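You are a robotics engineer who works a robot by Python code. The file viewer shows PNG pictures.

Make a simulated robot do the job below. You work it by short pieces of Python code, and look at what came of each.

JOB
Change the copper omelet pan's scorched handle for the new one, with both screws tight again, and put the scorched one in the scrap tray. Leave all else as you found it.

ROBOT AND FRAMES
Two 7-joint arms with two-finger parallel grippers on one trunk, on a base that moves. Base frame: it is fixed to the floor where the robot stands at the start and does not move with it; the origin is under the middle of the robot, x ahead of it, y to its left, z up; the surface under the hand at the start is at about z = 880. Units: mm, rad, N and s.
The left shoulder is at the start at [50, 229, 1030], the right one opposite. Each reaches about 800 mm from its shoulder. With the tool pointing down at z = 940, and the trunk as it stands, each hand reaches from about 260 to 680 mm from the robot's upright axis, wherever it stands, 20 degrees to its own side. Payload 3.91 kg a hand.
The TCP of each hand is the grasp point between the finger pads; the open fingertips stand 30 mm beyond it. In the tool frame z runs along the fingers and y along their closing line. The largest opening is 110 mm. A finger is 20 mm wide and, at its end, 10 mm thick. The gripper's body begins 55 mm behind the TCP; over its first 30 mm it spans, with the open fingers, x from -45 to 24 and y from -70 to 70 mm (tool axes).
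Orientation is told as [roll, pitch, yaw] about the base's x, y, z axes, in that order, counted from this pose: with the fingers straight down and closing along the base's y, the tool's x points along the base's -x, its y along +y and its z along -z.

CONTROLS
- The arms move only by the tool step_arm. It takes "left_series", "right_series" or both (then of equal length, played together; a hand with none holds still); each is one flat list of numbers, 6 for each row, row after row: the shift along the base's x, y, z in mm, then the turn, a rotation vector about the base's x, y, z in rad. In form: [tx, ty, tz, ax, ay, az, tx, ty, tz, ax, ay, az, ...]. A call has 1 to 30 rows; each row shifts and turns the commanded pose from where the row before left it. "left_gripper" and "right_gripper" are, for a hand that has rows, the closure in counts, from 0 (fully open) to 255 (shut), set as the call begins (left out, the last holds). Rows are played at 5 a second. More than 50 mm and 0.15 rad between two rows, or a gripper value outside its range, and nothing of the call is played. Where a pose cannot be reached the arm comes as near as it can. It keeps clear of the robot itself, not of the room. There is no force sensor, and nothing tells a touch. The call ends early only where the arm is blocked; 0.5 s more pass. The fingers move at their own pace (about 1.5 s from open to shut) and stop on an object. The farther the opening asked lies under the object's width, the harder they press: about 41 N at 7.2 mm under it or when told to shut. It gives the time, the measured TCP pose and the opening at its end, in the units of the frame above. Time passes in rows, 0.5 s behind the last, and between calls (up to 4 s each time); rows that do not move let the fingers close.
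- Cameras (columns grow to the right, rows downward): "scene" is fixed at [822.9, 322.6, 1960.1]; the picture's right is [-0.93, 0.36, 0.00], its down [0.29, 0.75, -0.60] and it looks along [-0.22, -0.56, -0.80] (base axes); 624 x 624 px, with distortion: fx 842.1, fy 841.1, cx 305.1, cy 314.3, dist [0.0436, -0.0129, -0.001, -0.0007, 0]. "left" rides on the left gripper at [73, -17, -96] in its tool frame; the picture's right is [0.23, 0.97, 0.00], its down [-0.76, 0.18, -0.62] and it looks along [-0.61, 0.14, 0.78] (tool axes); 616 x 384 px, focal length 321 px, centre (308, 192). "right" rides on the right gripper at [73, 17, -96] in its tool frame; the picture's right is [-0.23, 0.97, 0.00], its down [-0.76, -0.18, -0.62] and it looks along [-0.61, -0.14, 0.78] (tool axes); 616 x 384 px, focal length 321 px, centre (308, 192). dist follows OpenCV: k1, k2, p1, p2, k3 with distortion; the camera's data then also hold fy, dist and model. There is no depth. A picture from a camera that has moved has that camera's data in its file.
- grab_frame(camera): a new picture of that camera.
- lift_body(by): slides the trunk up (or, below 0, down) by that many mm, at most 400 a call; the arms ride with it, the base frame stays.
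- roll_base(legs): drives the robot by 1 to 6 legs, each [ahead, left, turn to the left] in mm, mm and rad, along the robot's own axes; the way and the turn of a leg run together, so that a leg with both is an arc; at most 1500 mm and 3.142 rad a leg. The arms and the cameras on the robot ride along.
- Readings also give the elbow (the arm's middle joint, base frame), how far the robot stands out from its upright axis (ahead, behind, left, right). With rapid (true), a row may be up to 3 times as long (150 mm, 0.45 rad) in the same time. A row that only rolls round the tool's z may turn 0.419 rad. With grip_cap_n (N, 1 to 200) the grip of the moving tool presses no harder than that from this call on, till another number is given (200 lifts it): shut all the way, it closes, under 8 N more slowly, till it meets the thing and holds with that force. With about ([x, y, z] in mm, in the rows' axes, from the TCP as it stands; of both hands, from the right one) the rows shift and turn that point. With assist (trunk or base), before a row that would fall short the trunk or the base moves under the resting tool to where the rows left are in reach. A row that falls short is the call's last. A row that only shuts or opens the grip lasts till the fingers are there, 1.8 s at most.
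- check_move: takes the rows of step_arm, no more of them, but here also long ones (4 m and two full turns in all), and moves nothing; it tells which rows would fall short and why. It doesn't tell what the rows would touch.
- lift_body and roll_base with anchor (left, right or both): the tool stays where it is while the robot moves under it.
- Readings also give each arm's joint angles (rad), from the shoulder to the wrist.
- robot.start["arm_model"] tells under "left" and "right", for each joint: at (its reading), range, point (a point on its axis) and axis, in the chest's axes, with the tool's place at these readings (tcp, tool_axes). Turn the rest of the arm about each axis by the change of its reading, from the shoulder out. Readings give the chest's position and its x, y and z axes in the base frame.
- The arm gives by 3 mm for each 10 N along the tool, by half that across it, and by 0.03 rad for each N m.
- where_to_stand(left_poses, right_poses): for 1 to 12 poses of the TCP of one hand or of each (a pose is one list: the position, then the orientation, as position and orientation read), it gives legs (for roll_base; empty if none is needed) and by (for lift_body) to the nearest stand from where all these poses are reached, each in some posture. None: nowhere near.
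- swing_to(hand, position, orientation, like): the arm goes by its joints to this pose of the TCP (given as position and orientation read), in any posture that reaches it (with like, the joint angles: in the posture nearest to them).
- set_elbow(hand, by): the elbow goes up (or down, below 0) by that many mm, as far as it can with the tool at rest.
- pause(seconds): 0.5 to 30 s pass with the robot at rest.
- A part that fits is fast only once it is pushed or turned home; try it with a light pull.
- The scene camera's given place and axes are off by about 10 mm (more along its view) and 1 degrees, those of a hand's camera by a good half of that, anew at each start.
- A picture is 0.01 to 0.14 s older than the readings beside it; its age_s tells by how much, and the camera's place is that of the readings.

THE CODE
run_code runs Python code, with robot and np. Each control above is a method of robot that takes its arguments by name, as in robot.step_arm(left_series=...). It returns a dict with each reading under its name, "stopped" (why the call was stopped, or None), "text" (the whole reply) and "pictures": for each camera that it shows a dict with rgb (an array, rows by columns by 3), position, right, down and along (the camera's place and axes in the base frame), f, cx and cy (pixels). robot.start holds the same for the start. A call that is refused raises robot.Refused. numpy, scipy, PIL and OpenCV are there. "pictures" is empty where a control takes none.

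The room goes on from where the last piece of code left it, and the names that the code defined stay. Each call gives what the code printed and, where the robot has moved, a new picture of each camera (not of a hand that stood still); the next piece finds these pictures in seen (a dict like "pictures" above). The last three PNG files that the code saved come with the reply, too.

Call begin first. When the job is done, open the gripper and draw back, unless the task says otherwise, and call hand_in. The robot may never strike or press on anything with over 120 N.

Request:
begin()

```text
The code runs in /workdir/runs/start0.
t: 0.0
left_position: [415.4, -34.6, 1080.0]
left_orientation: [-0.001, -0.001, 0.0]
left_opening: 110.1
left_joint angles: [1.901, 0.047, -1.208, 1.3, 1.813, -2.011, 1.368]
left_elbow: [342.5, 224.8, 1142.3]
right_position: [365.7, -467.7, 1059.6]
right_orientation: [0.0, 0.0, -0.001]
right_opening: 110.1
right_joint angles: [-0.049, 2.039, 0.319, 1.607, 2.061, -1.789, 0.18]
right_elbow: [76.2, -505.8, 1174.7]
trunk travel left (down, up): [-250.0, 253.0]
robot x, y, heading: [-0.9, 0.7, 0.0]
stands out: [460.0, 295.0, 295.0, 567.0]
chest position: [1.0, 0.2, 1029.9]
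chest axes: [[1.0, 0.0, 0.0], [0.0, 1.0, 0.0], [0.0, 0.0, 1.0]]
at 0 s; pictures: scene, right, left
```

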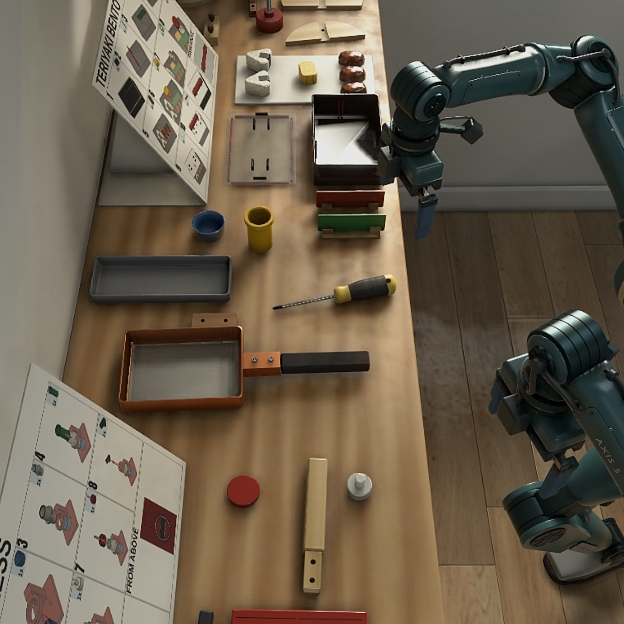

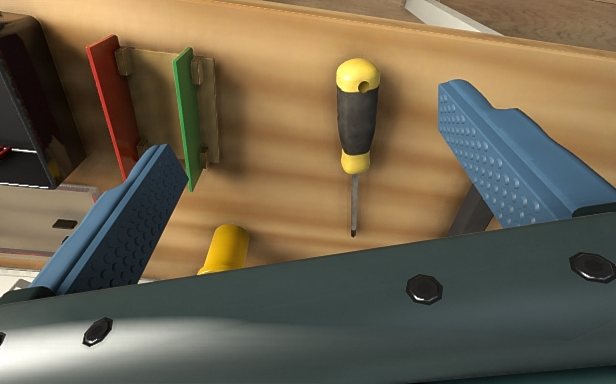

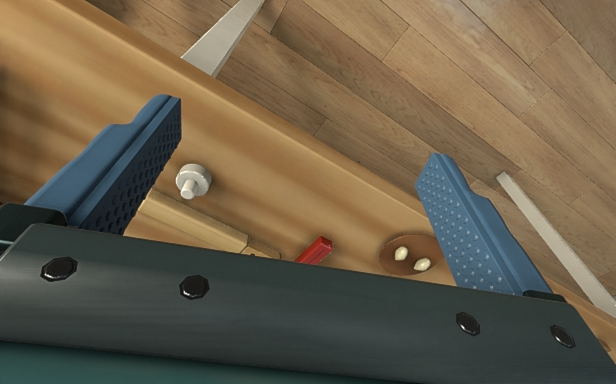

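```python
import numpy as np, cv2, json
from PIL import Image
print(robot.start.keys())
print(robot.start['text'])
print(robot.start['arm_model'])
for k,p in robot.start['pictures'].items():
    print(k,{a:(b if a!='rgb' else b.shape) for a,b in p.items()})
p=robot.start['pictures']['scene']
def crop(p,x0,y0,x1,y1,s,name):
    im=Image.fromarray(p['rgb'] if isinstance(p,dict) else p).crop((x0,y0,x1,y1)).resize((int((x1-x0)*s),int((y1-y0)*s)),Image.BICUBIC); im.save(name)
crop(p,70,230,420,430,4,'a.png')
crop(p,170,420,420,624,4,'b.png')
crop(p,0,0,624,624,2,'c.png')
```

```text
dict_keys(['stopped', 'text', 't', 'left_position', 'left_orientation', 'left_opening', 'left_joint angles', 'left_elbow', 'right_position', 'right_orientation', 'right_opening', 'right_joint angles', 'right_elbow', 'trunk travel left (down, up)', 'robot x, y, heading', 'stands out', 'chest position', 'chest axes', 'pictures', 'arm_model'])
t: 0.0
left_position: [415.4, -34.6, 1080.0]
left_orientation: [-0.001, -0.001, 0.0]
left_opening: 110.1
left_joint angles: [1.901, 0.047, -1.208, 1.3, 1.813, -2.011, 1.368]
left_elbow: [342.5, 224.8, 1142.3]
right_position: [365.7, -467.7, 1059.6]
right_orientation: [0.0, 0.0, -0.001]
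right_opening: 110.1
right_joint angles: [-0.049, 2.039, 0.319, 1.607, 2.061, -1.789, 0.18]
right_elbow: [76.2, -505.8, 1174.7]
trunk travel left (down, up): [-250.0, 253.0]
robot x, y, heading: [-0.9, 0.7, 0.0]
stands out: [460.0, 295.0, 295.0, 567.0]
chest position: [1.0, 0.2, 1029.9]
chest axes: [[1.0, 0.0, 0.0], [0.0, 1.0, 0.0], [0.0, 0.0, 1.0]]
{'left': {'at': [1.90136, 0.0473, -1.20742, 1.2994, 1.8141, -2.00992, 1.36781], 'range': [[-1.15192, 2.96706], [-0.40143, 2.56563], [-2.56563, 2.56563], [0.03491, 2.51327], [-2.86234, 2.86234], [-2.00713, 2.00713], [-3.00197, 3.00197]], 'point': [[50.0, 164.6, 0.0], [50.0, 229.0, 0.0], [137.9, 233.4, 30.2], [341.4, 225.0, 107.5], [377.5, 145.8, 152.6], [414.7, -35.2, 239.3], [414.7, -35.1, 184.3]], 'axis': [[0.0, -1.0, 0.0], [-0.3246, 0.0, 0.9459], [-0.9448, -0.0472, -0.3242], [0.3193, -0.3551, -0.8786], [-0.1824, 0.8868, -0.4246], [-0.9795, -0.2015, -0.0002], [-0.0001, -0.0007, 1.0]], 'slides': [False, False, False, False, False, False, False], 'tcp': [414.7, -35.0, 49.3], 'tool_axes': [[-1.0, 0.0, -0.0001], [0.0, 1.0, 0.0007], [0.0001, 0.0007, -1.0]]}, 'right': {'at': [-0.04974, 2.03924, 0.32009, 1.6071, 2.06054, -1.78914, 0.17907], 'range': [[-1.15192, 2.96706], [-0.40143, 2.56563], [-2.56563, 2.56563], [0.03491, 2.51327], [-2.86234, 2.86234], [-2.00713, 2.00713], [-3.00197, 3.00197]], 'point': [[50.0, -164.6, 0.0], [50.0, -229.0, 0.0], [52.1, -312.0, 41.9], [76.2, -502.8, 144.5], [169.5, -503.7, 174.5], [365.5, -468.2, 218.7], [365.5, -468.2, 163.7]], 'axis': [[0.0, -1.0, 0.0], [-0.9988, 0.0, 0.0496], [0.0224, -0.8923, 0.451], [-0.2722, 0.4286, 0.8615], [0.9605, 0.1744, 0.2168], [0.1786, -0.9839, -0.0001], [0.0002, 0.0001, -1.0]], 'slides': [False, False, False, False, False, False, False], 'tcp': [365.5, -468.2, 28.7], 'tool_axes':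 [[-1.0, -0.0006, -0.0002], [-0.0006, 1.0, 0.0001], [0.0002, 0.0001, -1.0]]}}
scene {'position': array([ 822.9,  322.6, 1960.1]), 'right': array([-0.9322,  0.362 ,  0.    ]), 'down': array([ 0.2897,  0.7459, -0.5997]), 'along': array([-0.2171, -0.5591, -0.8002]), 'f': 842.1, 'cx': 305.1, 'cy': 314.3, 'fy': 841.1, 'dist': array([ 0.0436, -0.0129, -0.001 , -0.0007,  0.    ]), 'model': 'radial', 'age_s': 0.102, 'rgb': (624, 624, 3)}
right {'position': array([ 292.6, -450.8, 1154.8]), 'right': array([ 2.280e-01,  9.737e-01, -1.000e-04]), 'down': array([ 0.7621, -0.1783,  0.6224]), 'along': array([ 0.606 , -0.142 , -0.7827]), 'f': 321.4, 'cx': 308.0, 'cy': 192.0, 'age_s': 0.104, 'rgb': (384, 616, 3)}
left {'position': array([ 343. ,  -50.3, 1177.7]), 'right': array([-0.2273,  0.9739, -0.    ]), 'down': array([0.762 , 0.1779, 0.6228]), 'along': array([ 0.6065,  0.1415, -0.7824]), 'f': 321.4, 'cx': 308.0, 'cy': 192.0, 'age_s': 0.116, 'rgb': (384, 616, 3)}
at 0 s; pictures: a.png, b.png, c.png
```

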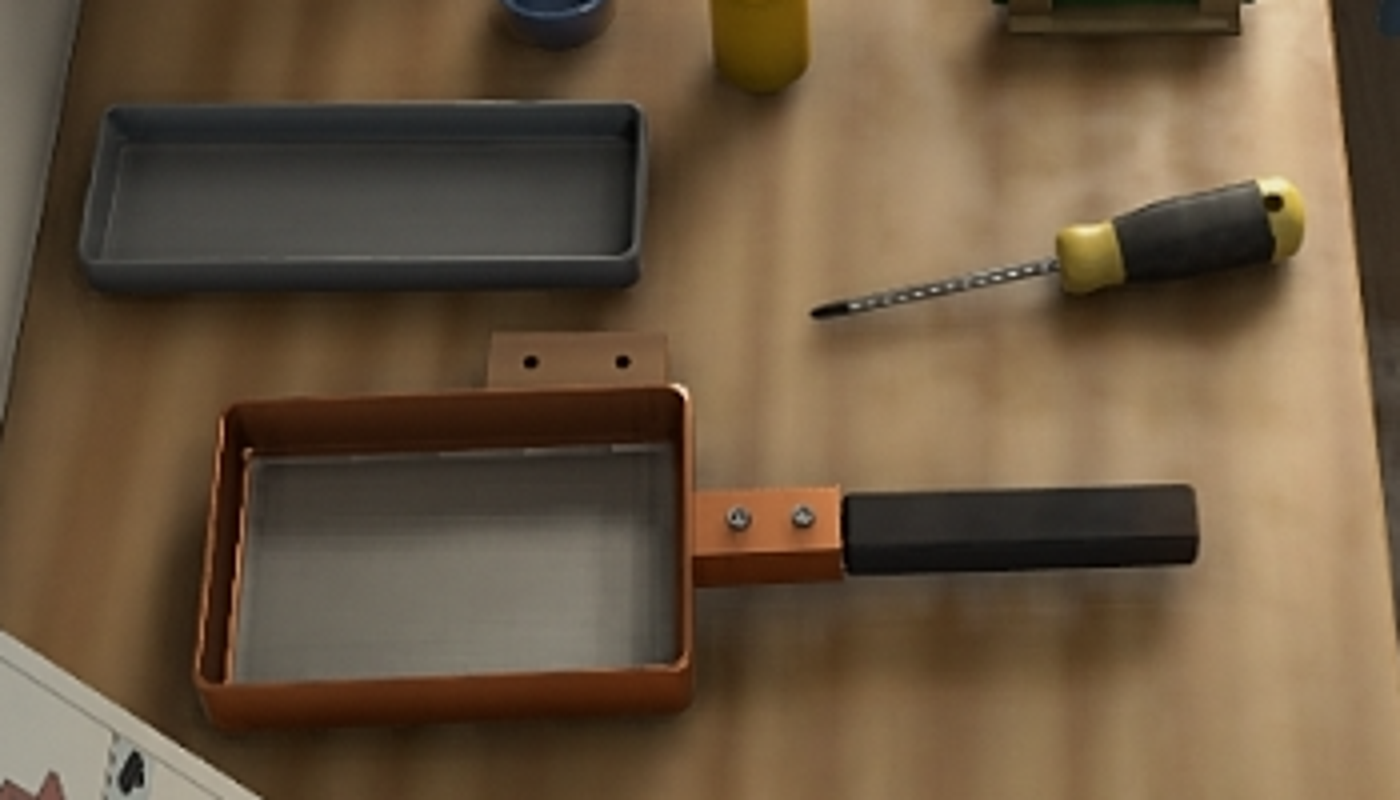

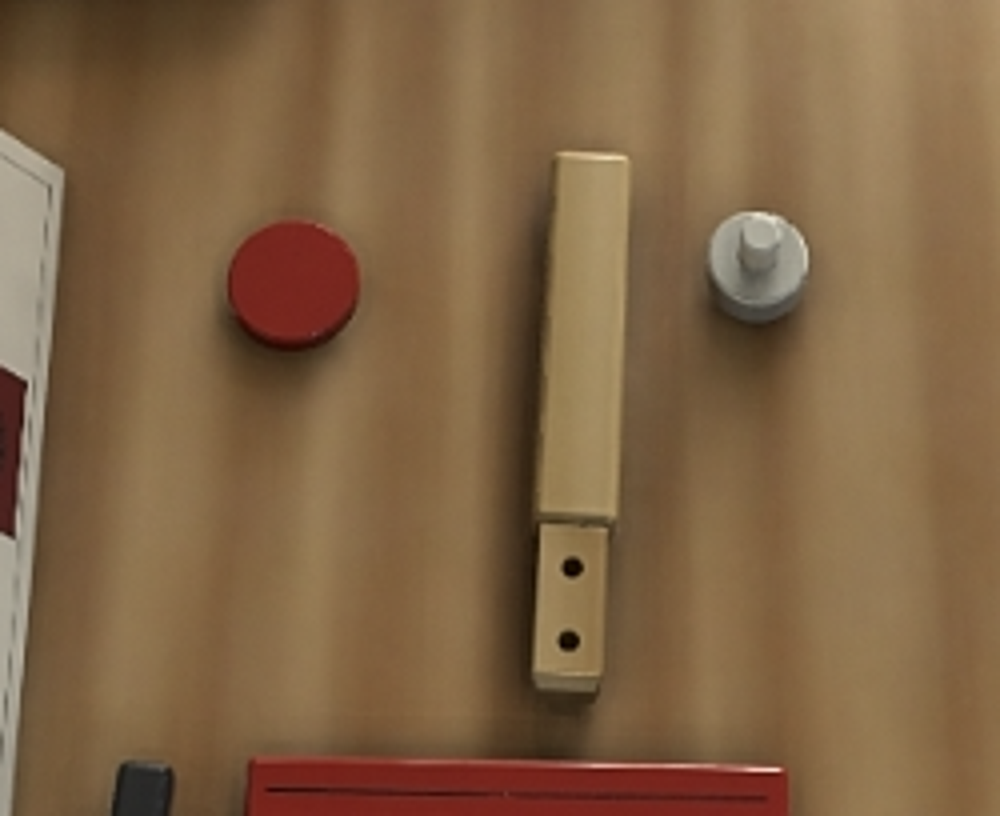

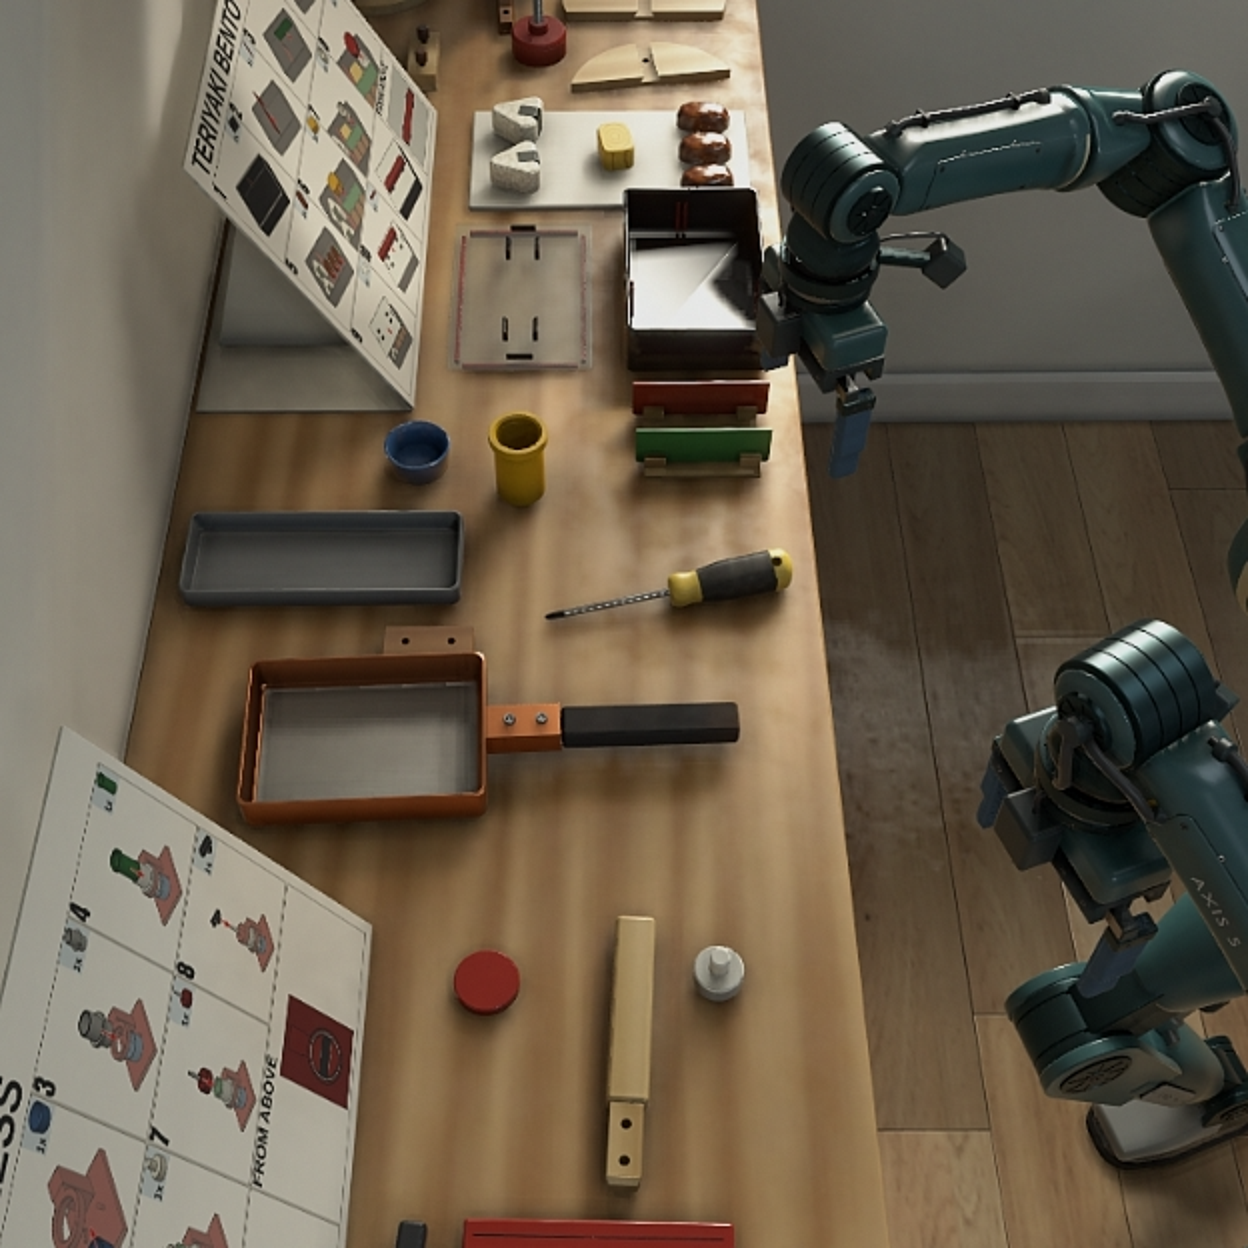

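```python
from scipy.spatial.transform import Rotation as Rot
np.set_printoptions(precision=2,suppress=True,linewidth=160)
def ray(p,u,v):
    if 'dist' in p and p['dist'] is not None:
        K=np.array([[p['f'],0,p['cx']],[0,p.get('fy',p['f']),p['cy']],[0,0,1]])
        x,y=cv2.undistortPoints(np.array([[[u,v]]],float),K,np.array(p['dist']))[0,0]
    else:
        x=(u-p['cx'])/p['f'];y=(v-p['cy'])/p['f']
    d=np.array(p['along'])+x*np.array(p['right'])+y*np.array(p['down'])
    return np.array(p['position'],float),d/np.linalg.norm(d)
def onz(p,u,v,z):
    o,d=ray(p,u,v);return o+d*(z-o[2])/d[2]
def proj(p,X):
    d=np.array(X,float)-p['position'];c=np.array([d@p['right'],d@p['down'],d@p['along']])
    x,y=c[0]/c[2],c[1]/c[2]
    if 'dist' in p and p['dist'] is not None:
        k1,k2,p1,p2,k3=p['dist'];r2=x*x+y*y;f=1+k1*r2+k2*r2*r2+k3*r2**3
        x,y=x*f+2*p1*x*y+p2*(r2+2*x*x),y*f+p1*(r2+2*y*y)+2*p2*x*y
    return np.array([p['cx']+p['f']*x,p['cy']+p.get('fy',p['f'])*y])
def tri(obs):
    A=np.zeros((3,3));b=np.zeros(3);rs=[]
    for p,u,v in obs:
        o,d=ray(p,u,v);M=np.eye(3)-np.outer(d,d);A+=M;b+=M@o;rs.append((o,M))
    X=np.linalg.solve(A,b);return X,np.array([np.linalg.norm(M@(X-o)) for o,M in rs])
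S0=robot.start['pictures']['scene'];R0=robot.start['pictures']['right'];L0=robot.start['pictures']['left']
print('sd tip',tri([(S0,273,308.5),(R0,354,236)]))
print('sd butt',tri([(S0,395,283.5),(R0,359,62)]))
print('peg',tri([(S0,360,479),(L0,187,194)]))
for n,u,v,z in [('screw1',254.5,359.5,915),('screw2',270.7,359.3,915),('handle end',369,358,915),('hole1',202.7,320.5,895),('hole2',225.7,320.3,895),('tray',92,293,900),('tray',231,293,900),('tray',231,256,900),('tray',95,256,900),('new butt',318,458,900),('new tip',312,589,900),('edge1',400,210,880),('edge2',440,600,880),('yellow',259,215,950),('yellow',260,243,880),('blue',208,222,905),('pan',120,402,915),('pan',243,396,915),('pan',242,326,915),('pan',126,331,915),('board',186,465,880),('board',180,624,880),('red',243,490,890)]:
    print(n,onz(S0,u,v,z))
```

```text
sd tip (array([ 576.08, -459.37,  886.7 ]), array([2.28, 2.28]))
sd butt (array([ 375.68, -428.61,  894.28]), array([1.32, 1.32]))
peg (array([ 572.31, -121.75,  920.25]), array([2.56, 2.56]))
screw1 [ 640.18 -356.33  915.  ]
screw2 [ 617.56 -347.92  915.  ]
handle end [ 479.99 -297.    915.  ]
hole1 [ 688.27 -468.42  895.  ]
hole2 [ 654.51 -455.74  895.  ]
tray [ 837.38 -580.98  900.  ]
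tray [ 630.53 -500.88  900.  ]
tray [ 606.03 -575.28  900.  ]
tray [ 815.45 -656.15  900.  ]
new butt [ 609.22 -177.99  900.  ]
new tip [683.92 -11.13 900.  ]
edge1 [ 290.39 -586.03  880.  ]
edge2 [534.48  54.31 880.  ]
yellow [ 545.56 -600.77  950.  ]
yellow [ 546.53 -602.2   880.  ]
blue [ 619.61 -657.78  905.  ]
pan [ 843.95 -356.89  915.  ]
pan [ 676.47 -302.39  915.  ]
pan [ 637.75 -421.71  915.  ]
pan [ 805.46 -476.69  915.  ]
board [ 782.73 -244.88  880.  ]
board [851.02 -36.85 880.  ]
red [ 721.03 -174.89  890.  ]
at 0 s; pictures: none, as the robot has not moved
```

```python
TH=-0.361
RT=Rot.from_rotvec([0,0,TH]).as_matrix()
def T2B(p): return RT@np.array(p,float)
def B2T(p): return RT.T@np.array(p,float)
RD=np.diag([-1.,1,-1])
def o2R(o): return Rot.from_euler('xyz',o).as_matrix()@RD
def R2o(R): return Rot.from_matrix(R@RD).as_euler('xyz')
st=dict(robot.start)
def upd(r):
    for k,v in r.items():
        if k not in('pictures',): st[k]=v
    if r.get('stopped'): print('STOPPED:',r['stopped'])
    return r
def pose(h): return np.array(st[h+'_position'],float),o2R(st[h+'_orientation'])
def show():
    for h in('left','right'):
        p,R=pose(h);print(h,'T',B2T(p),'rpyT',np.round(R2o(RT.T@R),3).tolist(),'open',st[h+'_opening'],'q',st[h+'_joint angles'],'elbT',B2T(st[h+'_elbow']))
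    b=st['robot x, y, heading'];print('t',st['t'],'baseT',B2T([b[0],b[1],0])[:2],round(b[2]-TH,3),'chest',st['chest position'],'out',st['stands out'])
r=upd(robot.roll_base(legs=[[0,0,TH],[100,-100,0]]))
print(r['text']);show()
```

```text
t: 2.8
left_position: [431.9, -310.6, 1079.5]
left_orientation: [0.0, 0.002, -0.363]
left_opening: 110.1
left_joint angles: [1.901, 0.047, -1.208, 1.299, 1.815, -2.011, 1.368]
left_elbow: [458.0, -41.4, 1138.3]
right_position: [233.0, -698.1, 1058.4]
right_orientation: [0.001, -0.001, -0.363]
right_opening: 110.1
right_joint angles: [-0.051, 2.04, 0.321, 1.607, 2.061, -1.789, 0.178]
right_elbow: [-49.4, -627.9, 1173.8]
trunk travel left (down, up): [-250.0, 253.0]
robot x, y, heading: [56.1, -128.4, -0.363]
stands out: [459.0, 295.0, 295.0, 567.0]
chest position: [58.5, -130.2, 1030.0]
chest axes: [[0.9347, -0.3555, 0.0002], [0.3555, 0.9347, -0.0003], [-0.0001, 0.0004, 1.0]]
left T [ 513.77 -138.03 1079.5 ] rpyT [0.0, 0.002, -0.002] open 110.1 q [1.901, 0.047, -1.208, 1.299, 1.815, -2.011, 1.368] elbT [ 443.1   123.04 1138.3 ]
right T [ 464.56 -570.81 1058.4 ] rpyT [0.001, -0.001, -0.002] open 110.1 q [-0.051, 2.04, 0.321, 1.607, 2.061, -1.789, 0.178] elbT [ 175.56 -604.88 1173.8 ]
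t 2.8 baseT [  97.84 -100.31] -0.002 chest [58.5, -130.2, 1030.0] out [459.0, 295.0, 295.0, 567.0]
at 3 s; pictures: scene, right, left
```

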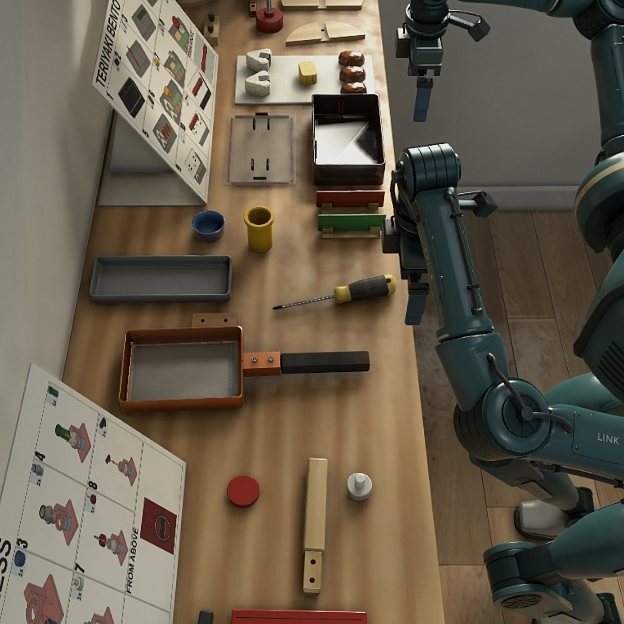

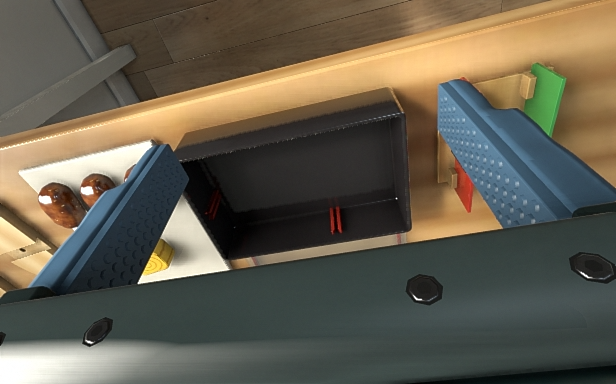

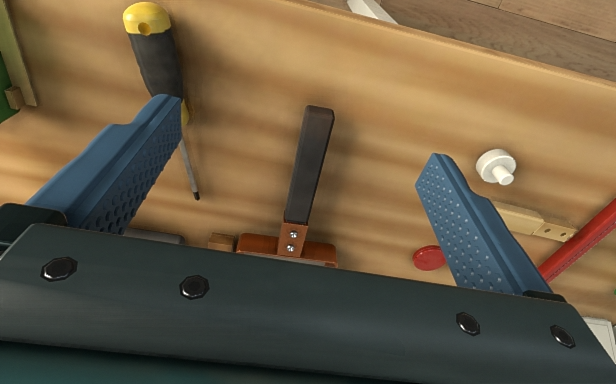

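```python
cmd={h:pose(h) for h in('left','right')}   # commanded pose, base frame
def resync(h=None):
    for k in ([h] if h else ['left','right']): cmd[k]=pose(k)
def RTt(roll=0,pitch=0,yaw=0): return o2R([roll,pitch,yaw])   # orientation in the bench frame
def cT(h): return B2T(cmd[h][0]),RT.T@cmd[h][1]
def mT(h):
    p,R=pose(h);return B2T(p),RT.T@R
def plan(start,wps,step,rot):
    p,R=start;rows=[]
    for (pt,Rt) in wps:
        pb=T2B(pt) if pt is not None else p; Rb=RT@Rt if Rt is not None else R
        rv=Rot.from_matrix(Rb@R.T).as_rotvec();d=pb-p
        n=max(1,int(np.ceil(max(np.linalg.norm(d)/step,np.linalg.norm(rv)/rot)-1e-9)))
        rows+= [np.r_[d/n,rv/n]]*n
        p,R=pb,Rb
    return rows
def play(rowsd,grips={},**kw):
    n=max(len(v) for v in rowsd.values())
    rowsd={h:list(v)+[np.zeros(6)]*(n-len(v)) for h,v in rowsd.items()}
    r=None
    for i in range(0,n,30):
        a=dict(kw)
        for h,v in rowsd.items():
            a[h+'_series']=[float(x) for x in np.concatenate(v[i:i+30])]
            if grips.get(h) is not None: a[h+'_gripper']=int(grips[h])
        r=upd(robot.step_arm(**a))
        for h,v in rowsd.items():
            p,R=cmd[h]
            for row in v[i:i+30]:
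                p=p+row[:3];R=Rot.from_rotvec(row[3:]).as_matrix()@R
            cmd[h]=(p,R)
        if r['stopped']:
            print(r['text'][:600])
            for h in rowsd: resync(h)
            break
    return r
def go(h,p=None,R=None,step=30,rot=0.12,grip=None,**kw):
    return play({h:plan(cmd[h],[(p,R)],step,rot)},{h:grip},**kw)
def path(h,wps,step=30,rot=0.12,grip=None,**kw):
    return play({h:plan(cmd[h],wps,step,rot)},{h:grip},**kw)
def rel(h,d,step=20,**kw): return go(h,cT(h)[0]+np.array(d,float),None,step=step,**kw)
def grip(h,c,n=1,**kw): return play({h:[np.zeros(6)]*n},{h:c},**kw)
def check(h,wps):
    rows=plan(cmd[h],wps,1e9,2.5)
    r=robot.check_move(**{h+'_series':[float(x) for x in np.concatenate(rows)]});return r['text']
def err(h):
    p,R=pose(h);return B2T(p-cmd[h][0]),np.round(B2T(Rot.from_matrix(R@cmd[h][1].T).as_rotvec()),4).tolist()
def toT(p):
    q=dict(p)
    for k in('position','right','down','along'): q[k]=B2T(p[k])
    return q
def snap(c):
    r=robot.grab_frame(camera=c);q=toT(r['pictures'][c])
    if c!='scene': q['tool']=mT(c)
    return q
S0=toT(S0)
r=go('left',[650,-120,1030],RTt(0,0,0));show();print(err('left'));print(r.keys(),r['pictures'].keys())
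A1=snap('left');crop(A1,158,0,458,260,4,'a.png')
```

```text
left T [ 653.56 -122.13 1029.1 ] rpyT [0.0, 0.003, -0.003] open 110.1 q [1.922, -0.108, -1.548, 0.66, 1.803, -1.836, 0.801] elbT [ 440.08   72.73 1134.7 ]
right T [ 464.82 -570.92 1058.8 ] rpyT [0.001, -0.001, -0.002] open 110.1 q [-0.049, 2.04, 0.319, 1.607, 2.061, -1.789, 0.18] elbT [ 175.13 -604.29 1173.  ]
t 4.2 baseT [  98.16 -100.61] -0.002 chest [58.9, -131.1, 1029.9] out [600.0, 295.0, 295.0, 567.0]
(array([ 3.56, -2.13, -0.9 ]), [0.0, 0.003, -0.003])
dict_keys(['stopped', 'text', 't', 'left_position', 'left_orientation', 'left_opening', 'left_joint angles', 'left_elbow', 'right_position', 'right_orientation', 'right_opening', 'right_joint angles', 'right_elbow', "left joints allow a turn about the tool's z of", 'trunk travel left (down, up)', 'robot x, y, heading', 'stands out', 'chest position', 'chest axes', 'pictures']) dict_keys([])
at 4 s; pictures: scene, left, a.png
```

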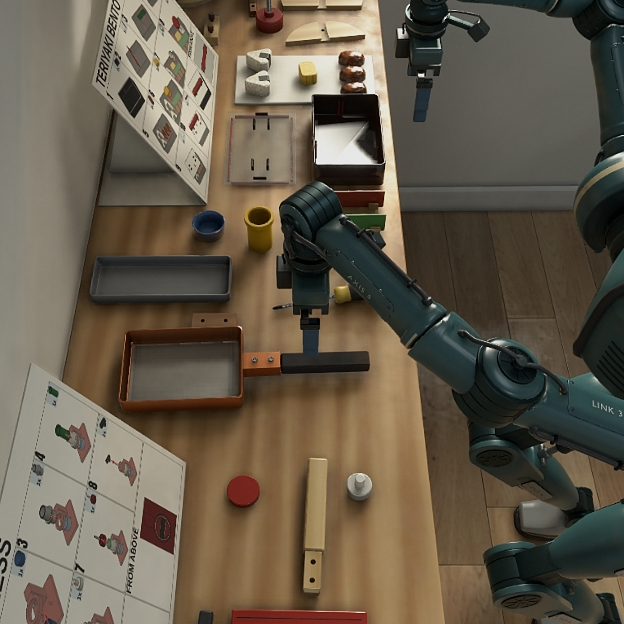

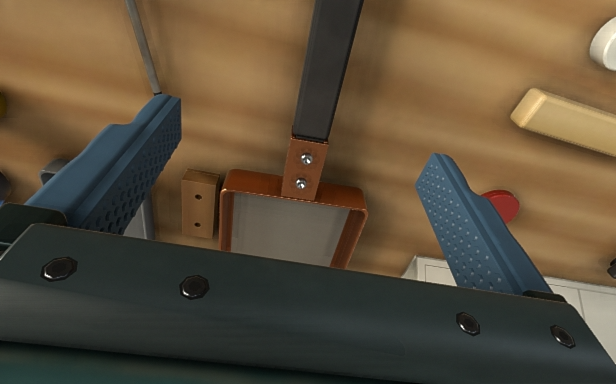

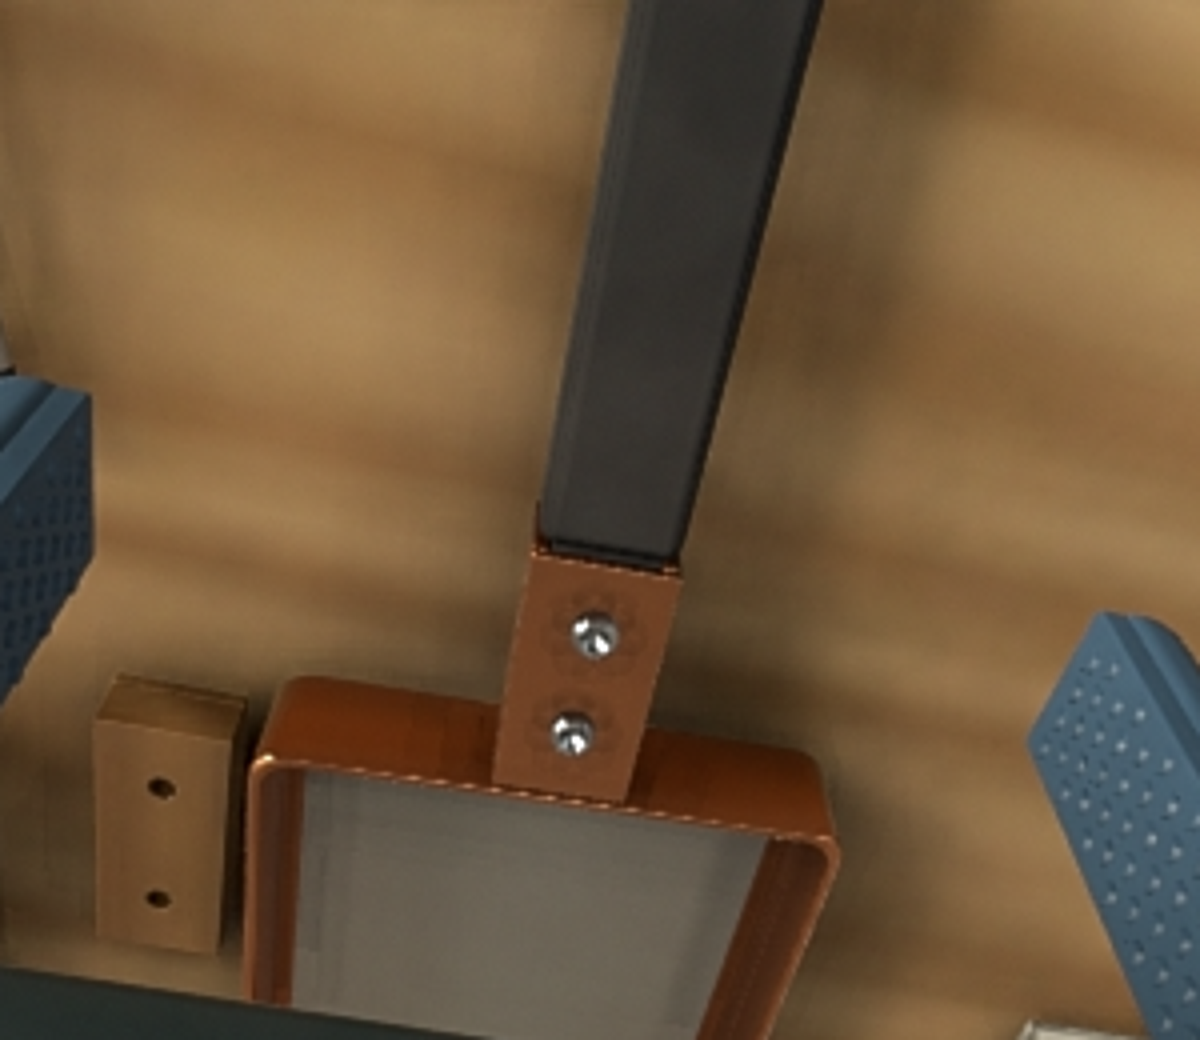

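```python
print(r['text'])
r=go('left',[690,-150,990],RTt(0,0,0));show();print(err('left'))
A2=snap('left');crop(A2,108,0,458,260,4,'a.png')
r=go('left',[660,-100,990],RTt(0,0,0.0));show();print(err('left'))
A3=snap('left');crop(A3,108,0,458,260,4,'b.png')
print(A3['position'],A3['along'],A3['age_s'])
```

```text
t: 4.2
left_position: [568.3, -345.1, 1029.1]
left_orientation: [0.0, 0.003, -0.364]
left_opening: 110.1
left_joint angles: [1.922, -0.108, -1.548, 0.66, 1.803, -1.836, 0.801]
left_elbow: [437.4, -87.4, 1134.7]
right_position: [233.2, -698.3, 1058.8]
right_orientation: [0.001, -0.001, -0.363]
right_opening: 110.1
right_joint angles: [-0.049, 2.04, 0.319, 1.607, 2.061, -1.789, 0.18]
right_elbow: [-49.6, -627.2, 1173.0]
left joints allow a turn about the tool's z of: [3.665, -2.269]
trunk travel left (down, up): [-250.0, 253.0]
robot x, y, heading: [56.3, -128.8, -0.363]
stands out: [600.0, 295.0, 295.0, 567.0]
chest position: [58.9, -131.1, 1029.9]
chest axes: [[0.9347, -0.3555, 0.0002], [0.3555, 0.9347, -0.0001], [-0.0001, 0.0001, 1.0]]
left T [ 676.64 -140.78 1002.2 ] rpyT [0.0, 0.003, -0.003] open 110.1 q [1.871, -0.396, -1.632, 0.11, 1.782, -1.827, 0.524] elbT [ 416.58  -12.25 1113.6 ]
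right T [ 465.06 -570.72 1058.6 ] rpyT [0.001, -0.001, -0.002] open 110.1 q [-0.049, 2.037, 0.318, 1.611, 2.058, -1.787, 0.182] elbT [ 177.07 -606.87 1175.1 ]
t 5.2 baseT [  98.13 -100.52] -0.002 chest [57.5, -130.1, 1032.6] out [623.0, 295.0, 295.0, 568.0]
(array([-13.36,   9.22,  12.2 ]), [0.0, 0.003, -0.003])
left T [ 645.98  -91.   1002.5 ] rpyT [0.0, -0.004, -0.003] open 110.1 q [1.915, 0.061, -1.63, 0.925, 1.868, -1.744, 0.881] elbT [ 443.66  125.81 1136.6 ]
right T [ 464.92 -571.2  1058.6 ] rpyT [0.001, -0.001, -0.002] open 110.1 q [-0.049, 2.039, 0.319, 1.607, 2.059, -1.789, 0.18] elbT [ 173.9  -600.48 1175.1 ]
t 6.3 baseT [  98.16 -100.61] -0.002 chest [57.4, -131.7, 1029.7] out [593.0, 295.0, 295.0, 568.0]
(array([-14.02,   9.  ,  12.5 ]), [-0.0, -0.004, -0.003])
[ 574.14 -106.26 1098.  ] [ 0.61  0.14 -0.78] 0.11
at 6 s; pictures: scene, left, a.png, b.png
```

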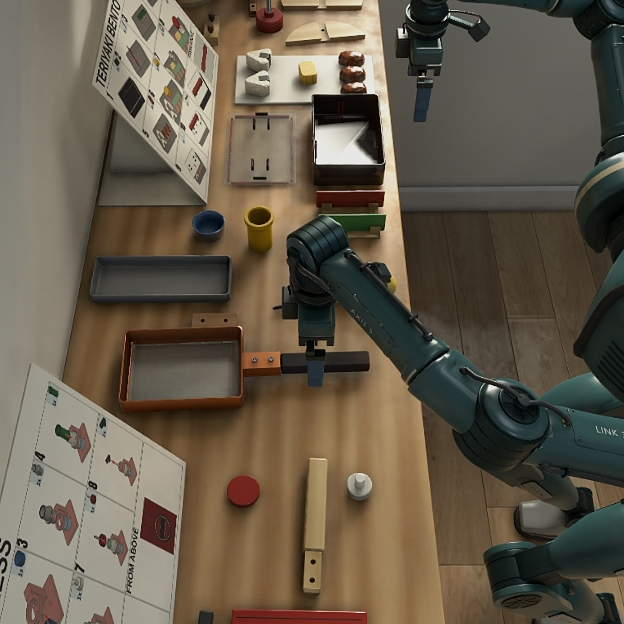

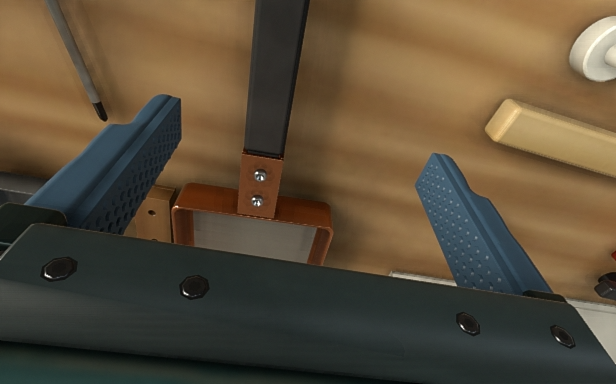

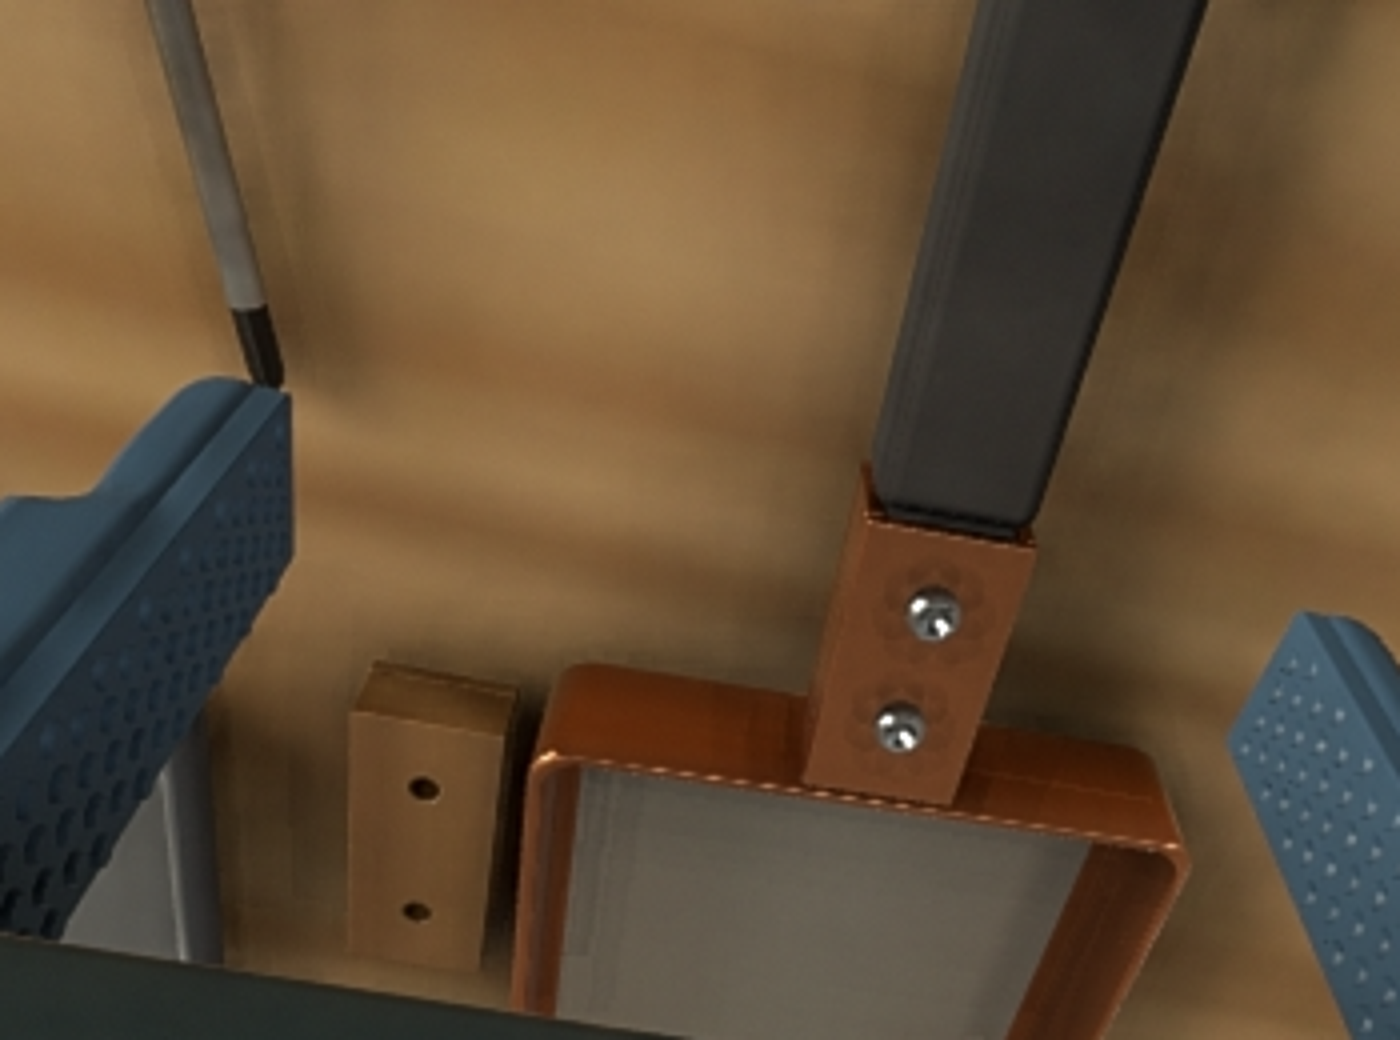

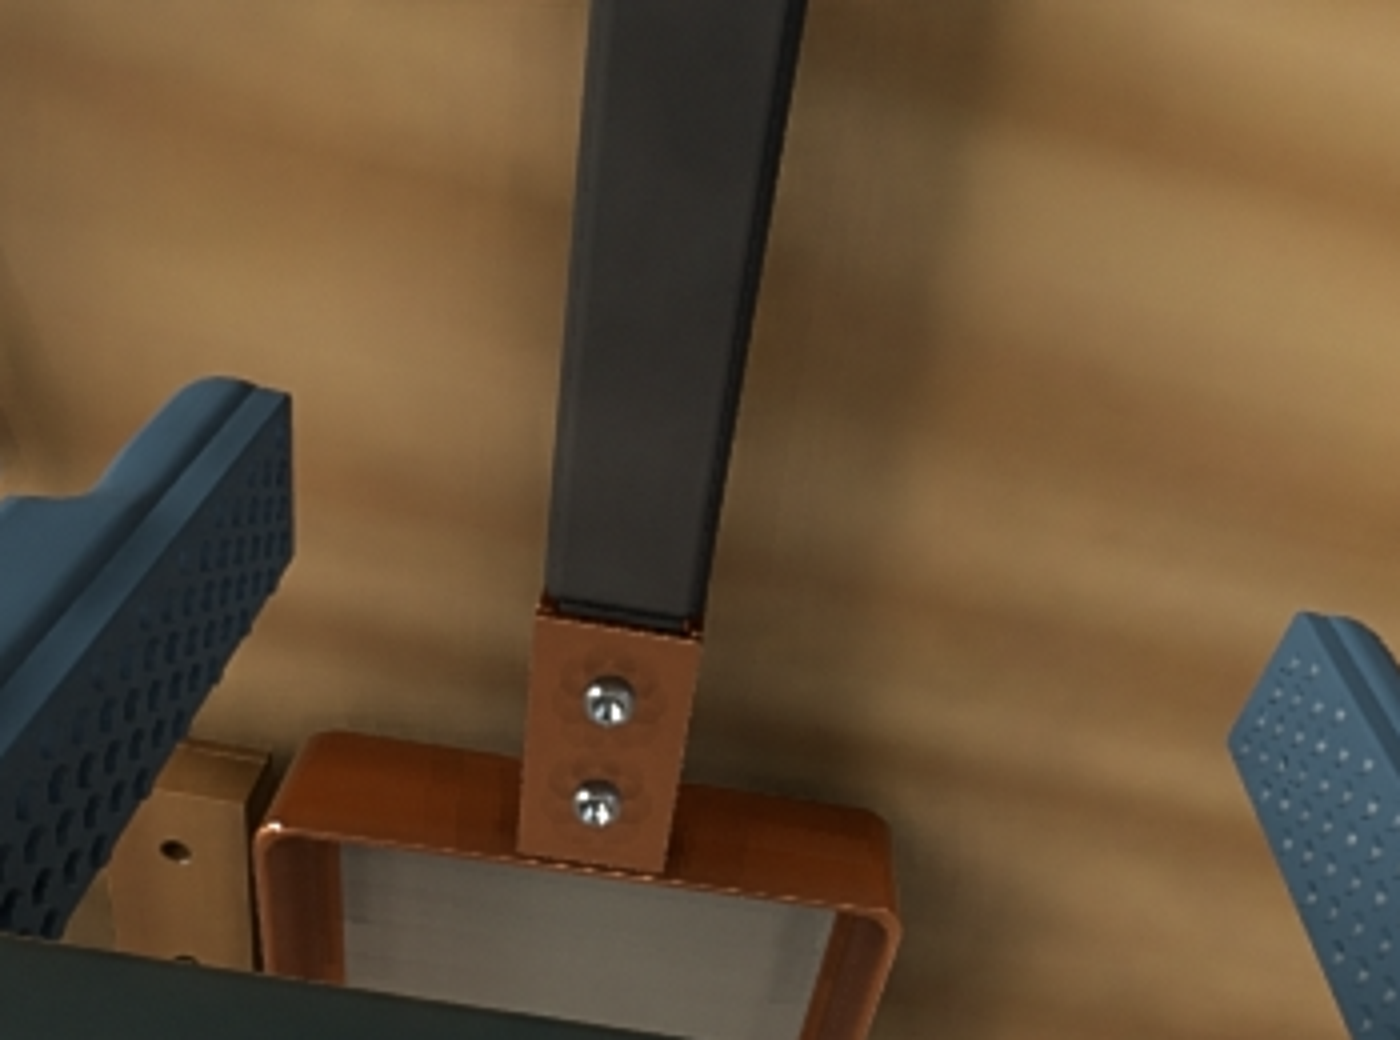

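```python
KN=set(r.keys())|{"right joints allow a turn about the tool's z of"}
def upd(r):
    for k,v in r.items():
        if k!='pictures': st[k]=v
    if r.get('stopped'): print('STOPPED:',r['stopped'])
    for l in r['text'].split('\n'):
        if l.split(':')[0] not in KN: print('  >>',l)
    return r
def cp(x,y,x0,y0,s): return (x0+x/s-0.5,y0+y/s-0.5)
obs={'s_near':[(A1,*cp(595,635,158,0,4)),(A2,*cp(934,613,108,0,4)),(A3,*cp(609,700,108,0,4))],
's_far':[(A1,*cp(572,733,158,0,4)),(A2,*cp(899,727,108,0,4)),(A3,*cp(597,803,108,0,4))],
'h_near':[(A1,*cp(161,788,158,0,4)),(A2,*cp(424,788,108,0,4)),(A3,*cp(176,851,108,0,4))],
'h_far':[(A1,*cp(158,899,158,0,4)),(A2,*cp(416,911,108,0,4)),(S0,225.7-23,320.3)]}
for k,o in obs.items(): print(k,tri(o))
L0t=toT(L0);R0t=toT(R0)
for z in (0,400,800): print(z,onz(L0t,250,0,z),onz(L0t,195,60,z),onz(R0t,415,5,z),onz(L0t,503,178,z))
resync()
go('left',[600,-60,1080],RTt())
r=upd(robot.roll_base(legs=[[80,60,0]]));resync();show()
```

```text
s_near (array([ 707.75, -109.6 ,  919.54]), array([0.62, 0.87, 1.09]))
s_far (array([ 732.15, -108.73,  918.48]), array([0.69, 0.9 , 1.05]))
h_near (array([ 781.92, -193.35,  899.43]), array([1.16, 1.13, 1.  ]))
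h_far (array([ 809.23, -190.58,  906.59]), array([2.39, 0.84, 3.18]))
0 [572.83   9.27   0.  ] [844.77 -67.03   0.  ] [556.16  36.37   0.  ] [ 558.9  1284.07    0.  ]
400 [493.29  31.29 400.  ] [672.87 -19.1  400.  ] [513.49 -86.51 400.  ] [484.09 873.11 400.  ]
800 [413.76  53.3  800.  ] [500.97  28.83 800.  ] [ 470.82 -209.4   800.  ] [409.29 462.15 800.  ]
left T [ 680.49   -0.37 1077.3 ] rpyT [-0.001, 0.001, -0.001] open 110.1 q [2.053, 0.188, -1.567, 1.096, 1.96, -1.864, 0.967] elbT [ 502.28  226.19 1172.4 ]
right T [ 544.13 -511.48 1058.1 ] rpyT [0.0, -0.001, 0.001] open 110.1 q [-0.049, 2.037, 0.319, 1.609, 2.059, -1.787, 0.18] elbT [ 255.29 -546.24 1174.8 ]
t 9.0 baseT [178.35 -43.19] 0.002 chest [152.4, -103.2, 1030.1] out [548.0, 295.0, 330.0, 567.0]
at 9 s; pictures: scene, right, left
```

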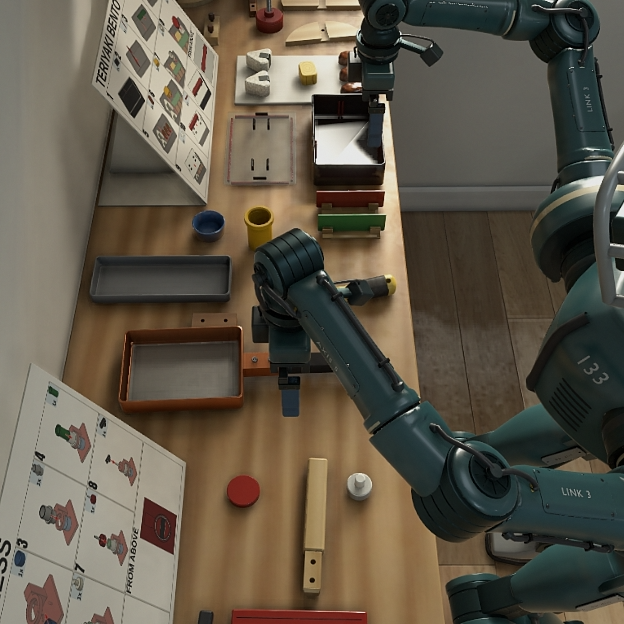

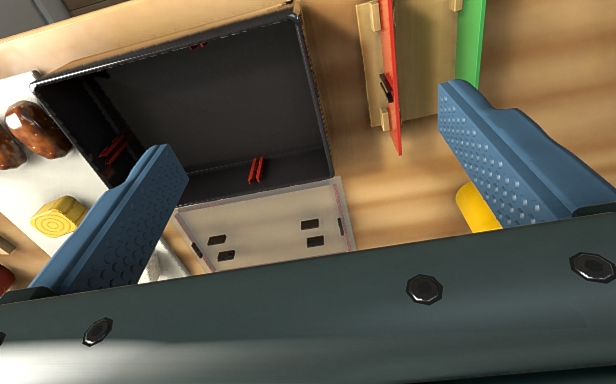

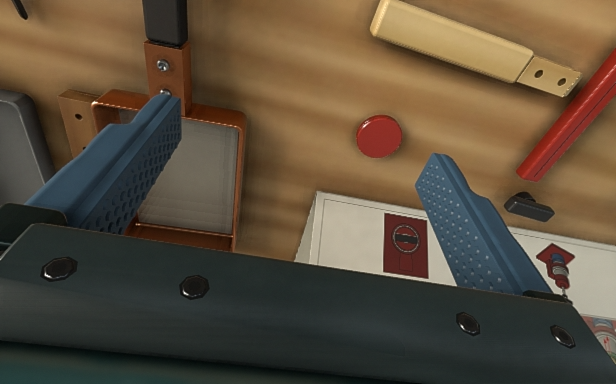

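```python
def sheet(ims,name,s=1,cols=2):
    ims=[i['rgb'] if isinstance(i,dict) else i for i in ims]
    h,w=ims[0].shape[:2];rows=(len(ims)+cols-1)//cols
    out=np.zeros((rows*h,cols*w,3),np.uint8)
    for i,im in enumerate(ims): out[i//cols*h:i//cols*h+h,i%cols*w:i%cols*w+w]=im
    Image.fromarray(out).resize((int(cols*w*s),int(rows*h*s)),Image.BICUBIC).save(name)
NH=[snap('left')]
go('left',[600,180,1040],RTt());NH.append(snap('left'))
go('left',[560,230,1080],RTt())
go('right',[660,-350,1060],RTt());B1=snap('right');print(err('right'))
go('right',[520,-260,1020],RTt());B2=snap('right');print(err('right'))
go('right',[690,-150,1000],RTt());B3=snap('right');print(err('right'))
show()
sheet([B1,B2,B3,NH[1]],'a.png',1.5)
```

```text
(array([2.1 , 0.86, 2.7 ]), [-0.002, -0.001, -0.001])
(array([-2.35, -0.13, -0.7 ]), [-0.001, -0.004, -0.002])
  >> right hand out of reach, approached as far as the arm can: row 6 (row 6: joint 1, 2 at its end (1 is at the shoulder); short by 29.0 mm and 0.0 rad)
(array([-45.11, -33.23,   7.6 ]), [0.001, -0.0, 0.0])
left T [ 561.6   230.74 1080.9 ] rpyT [-0.001, 0.001, -0.001] open 110.1 q [2.327, 0.981, -1.738, 1.794, 2.094, -1.923, 0.873] elbT [ 369.44  434.5  1158.1 ]
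right T [ 644.89 -183.23 1007.6 ] rpyT [0.001, 0.0, -0.0] open 110.1 q [-1.155, 2.56, 1.525, 1.59, 1.923, -1.744, 1.031] elbT [ 480.36 -425.24 1139.1 ]
t 17.2 baseT [178.75 -42.82] 0.002 chest [153.3, -104.1, 1030.6] out [512.0, 295.0, 542.0, 445.0]
at 17 s; pictures: scene, right, left, a.png
```

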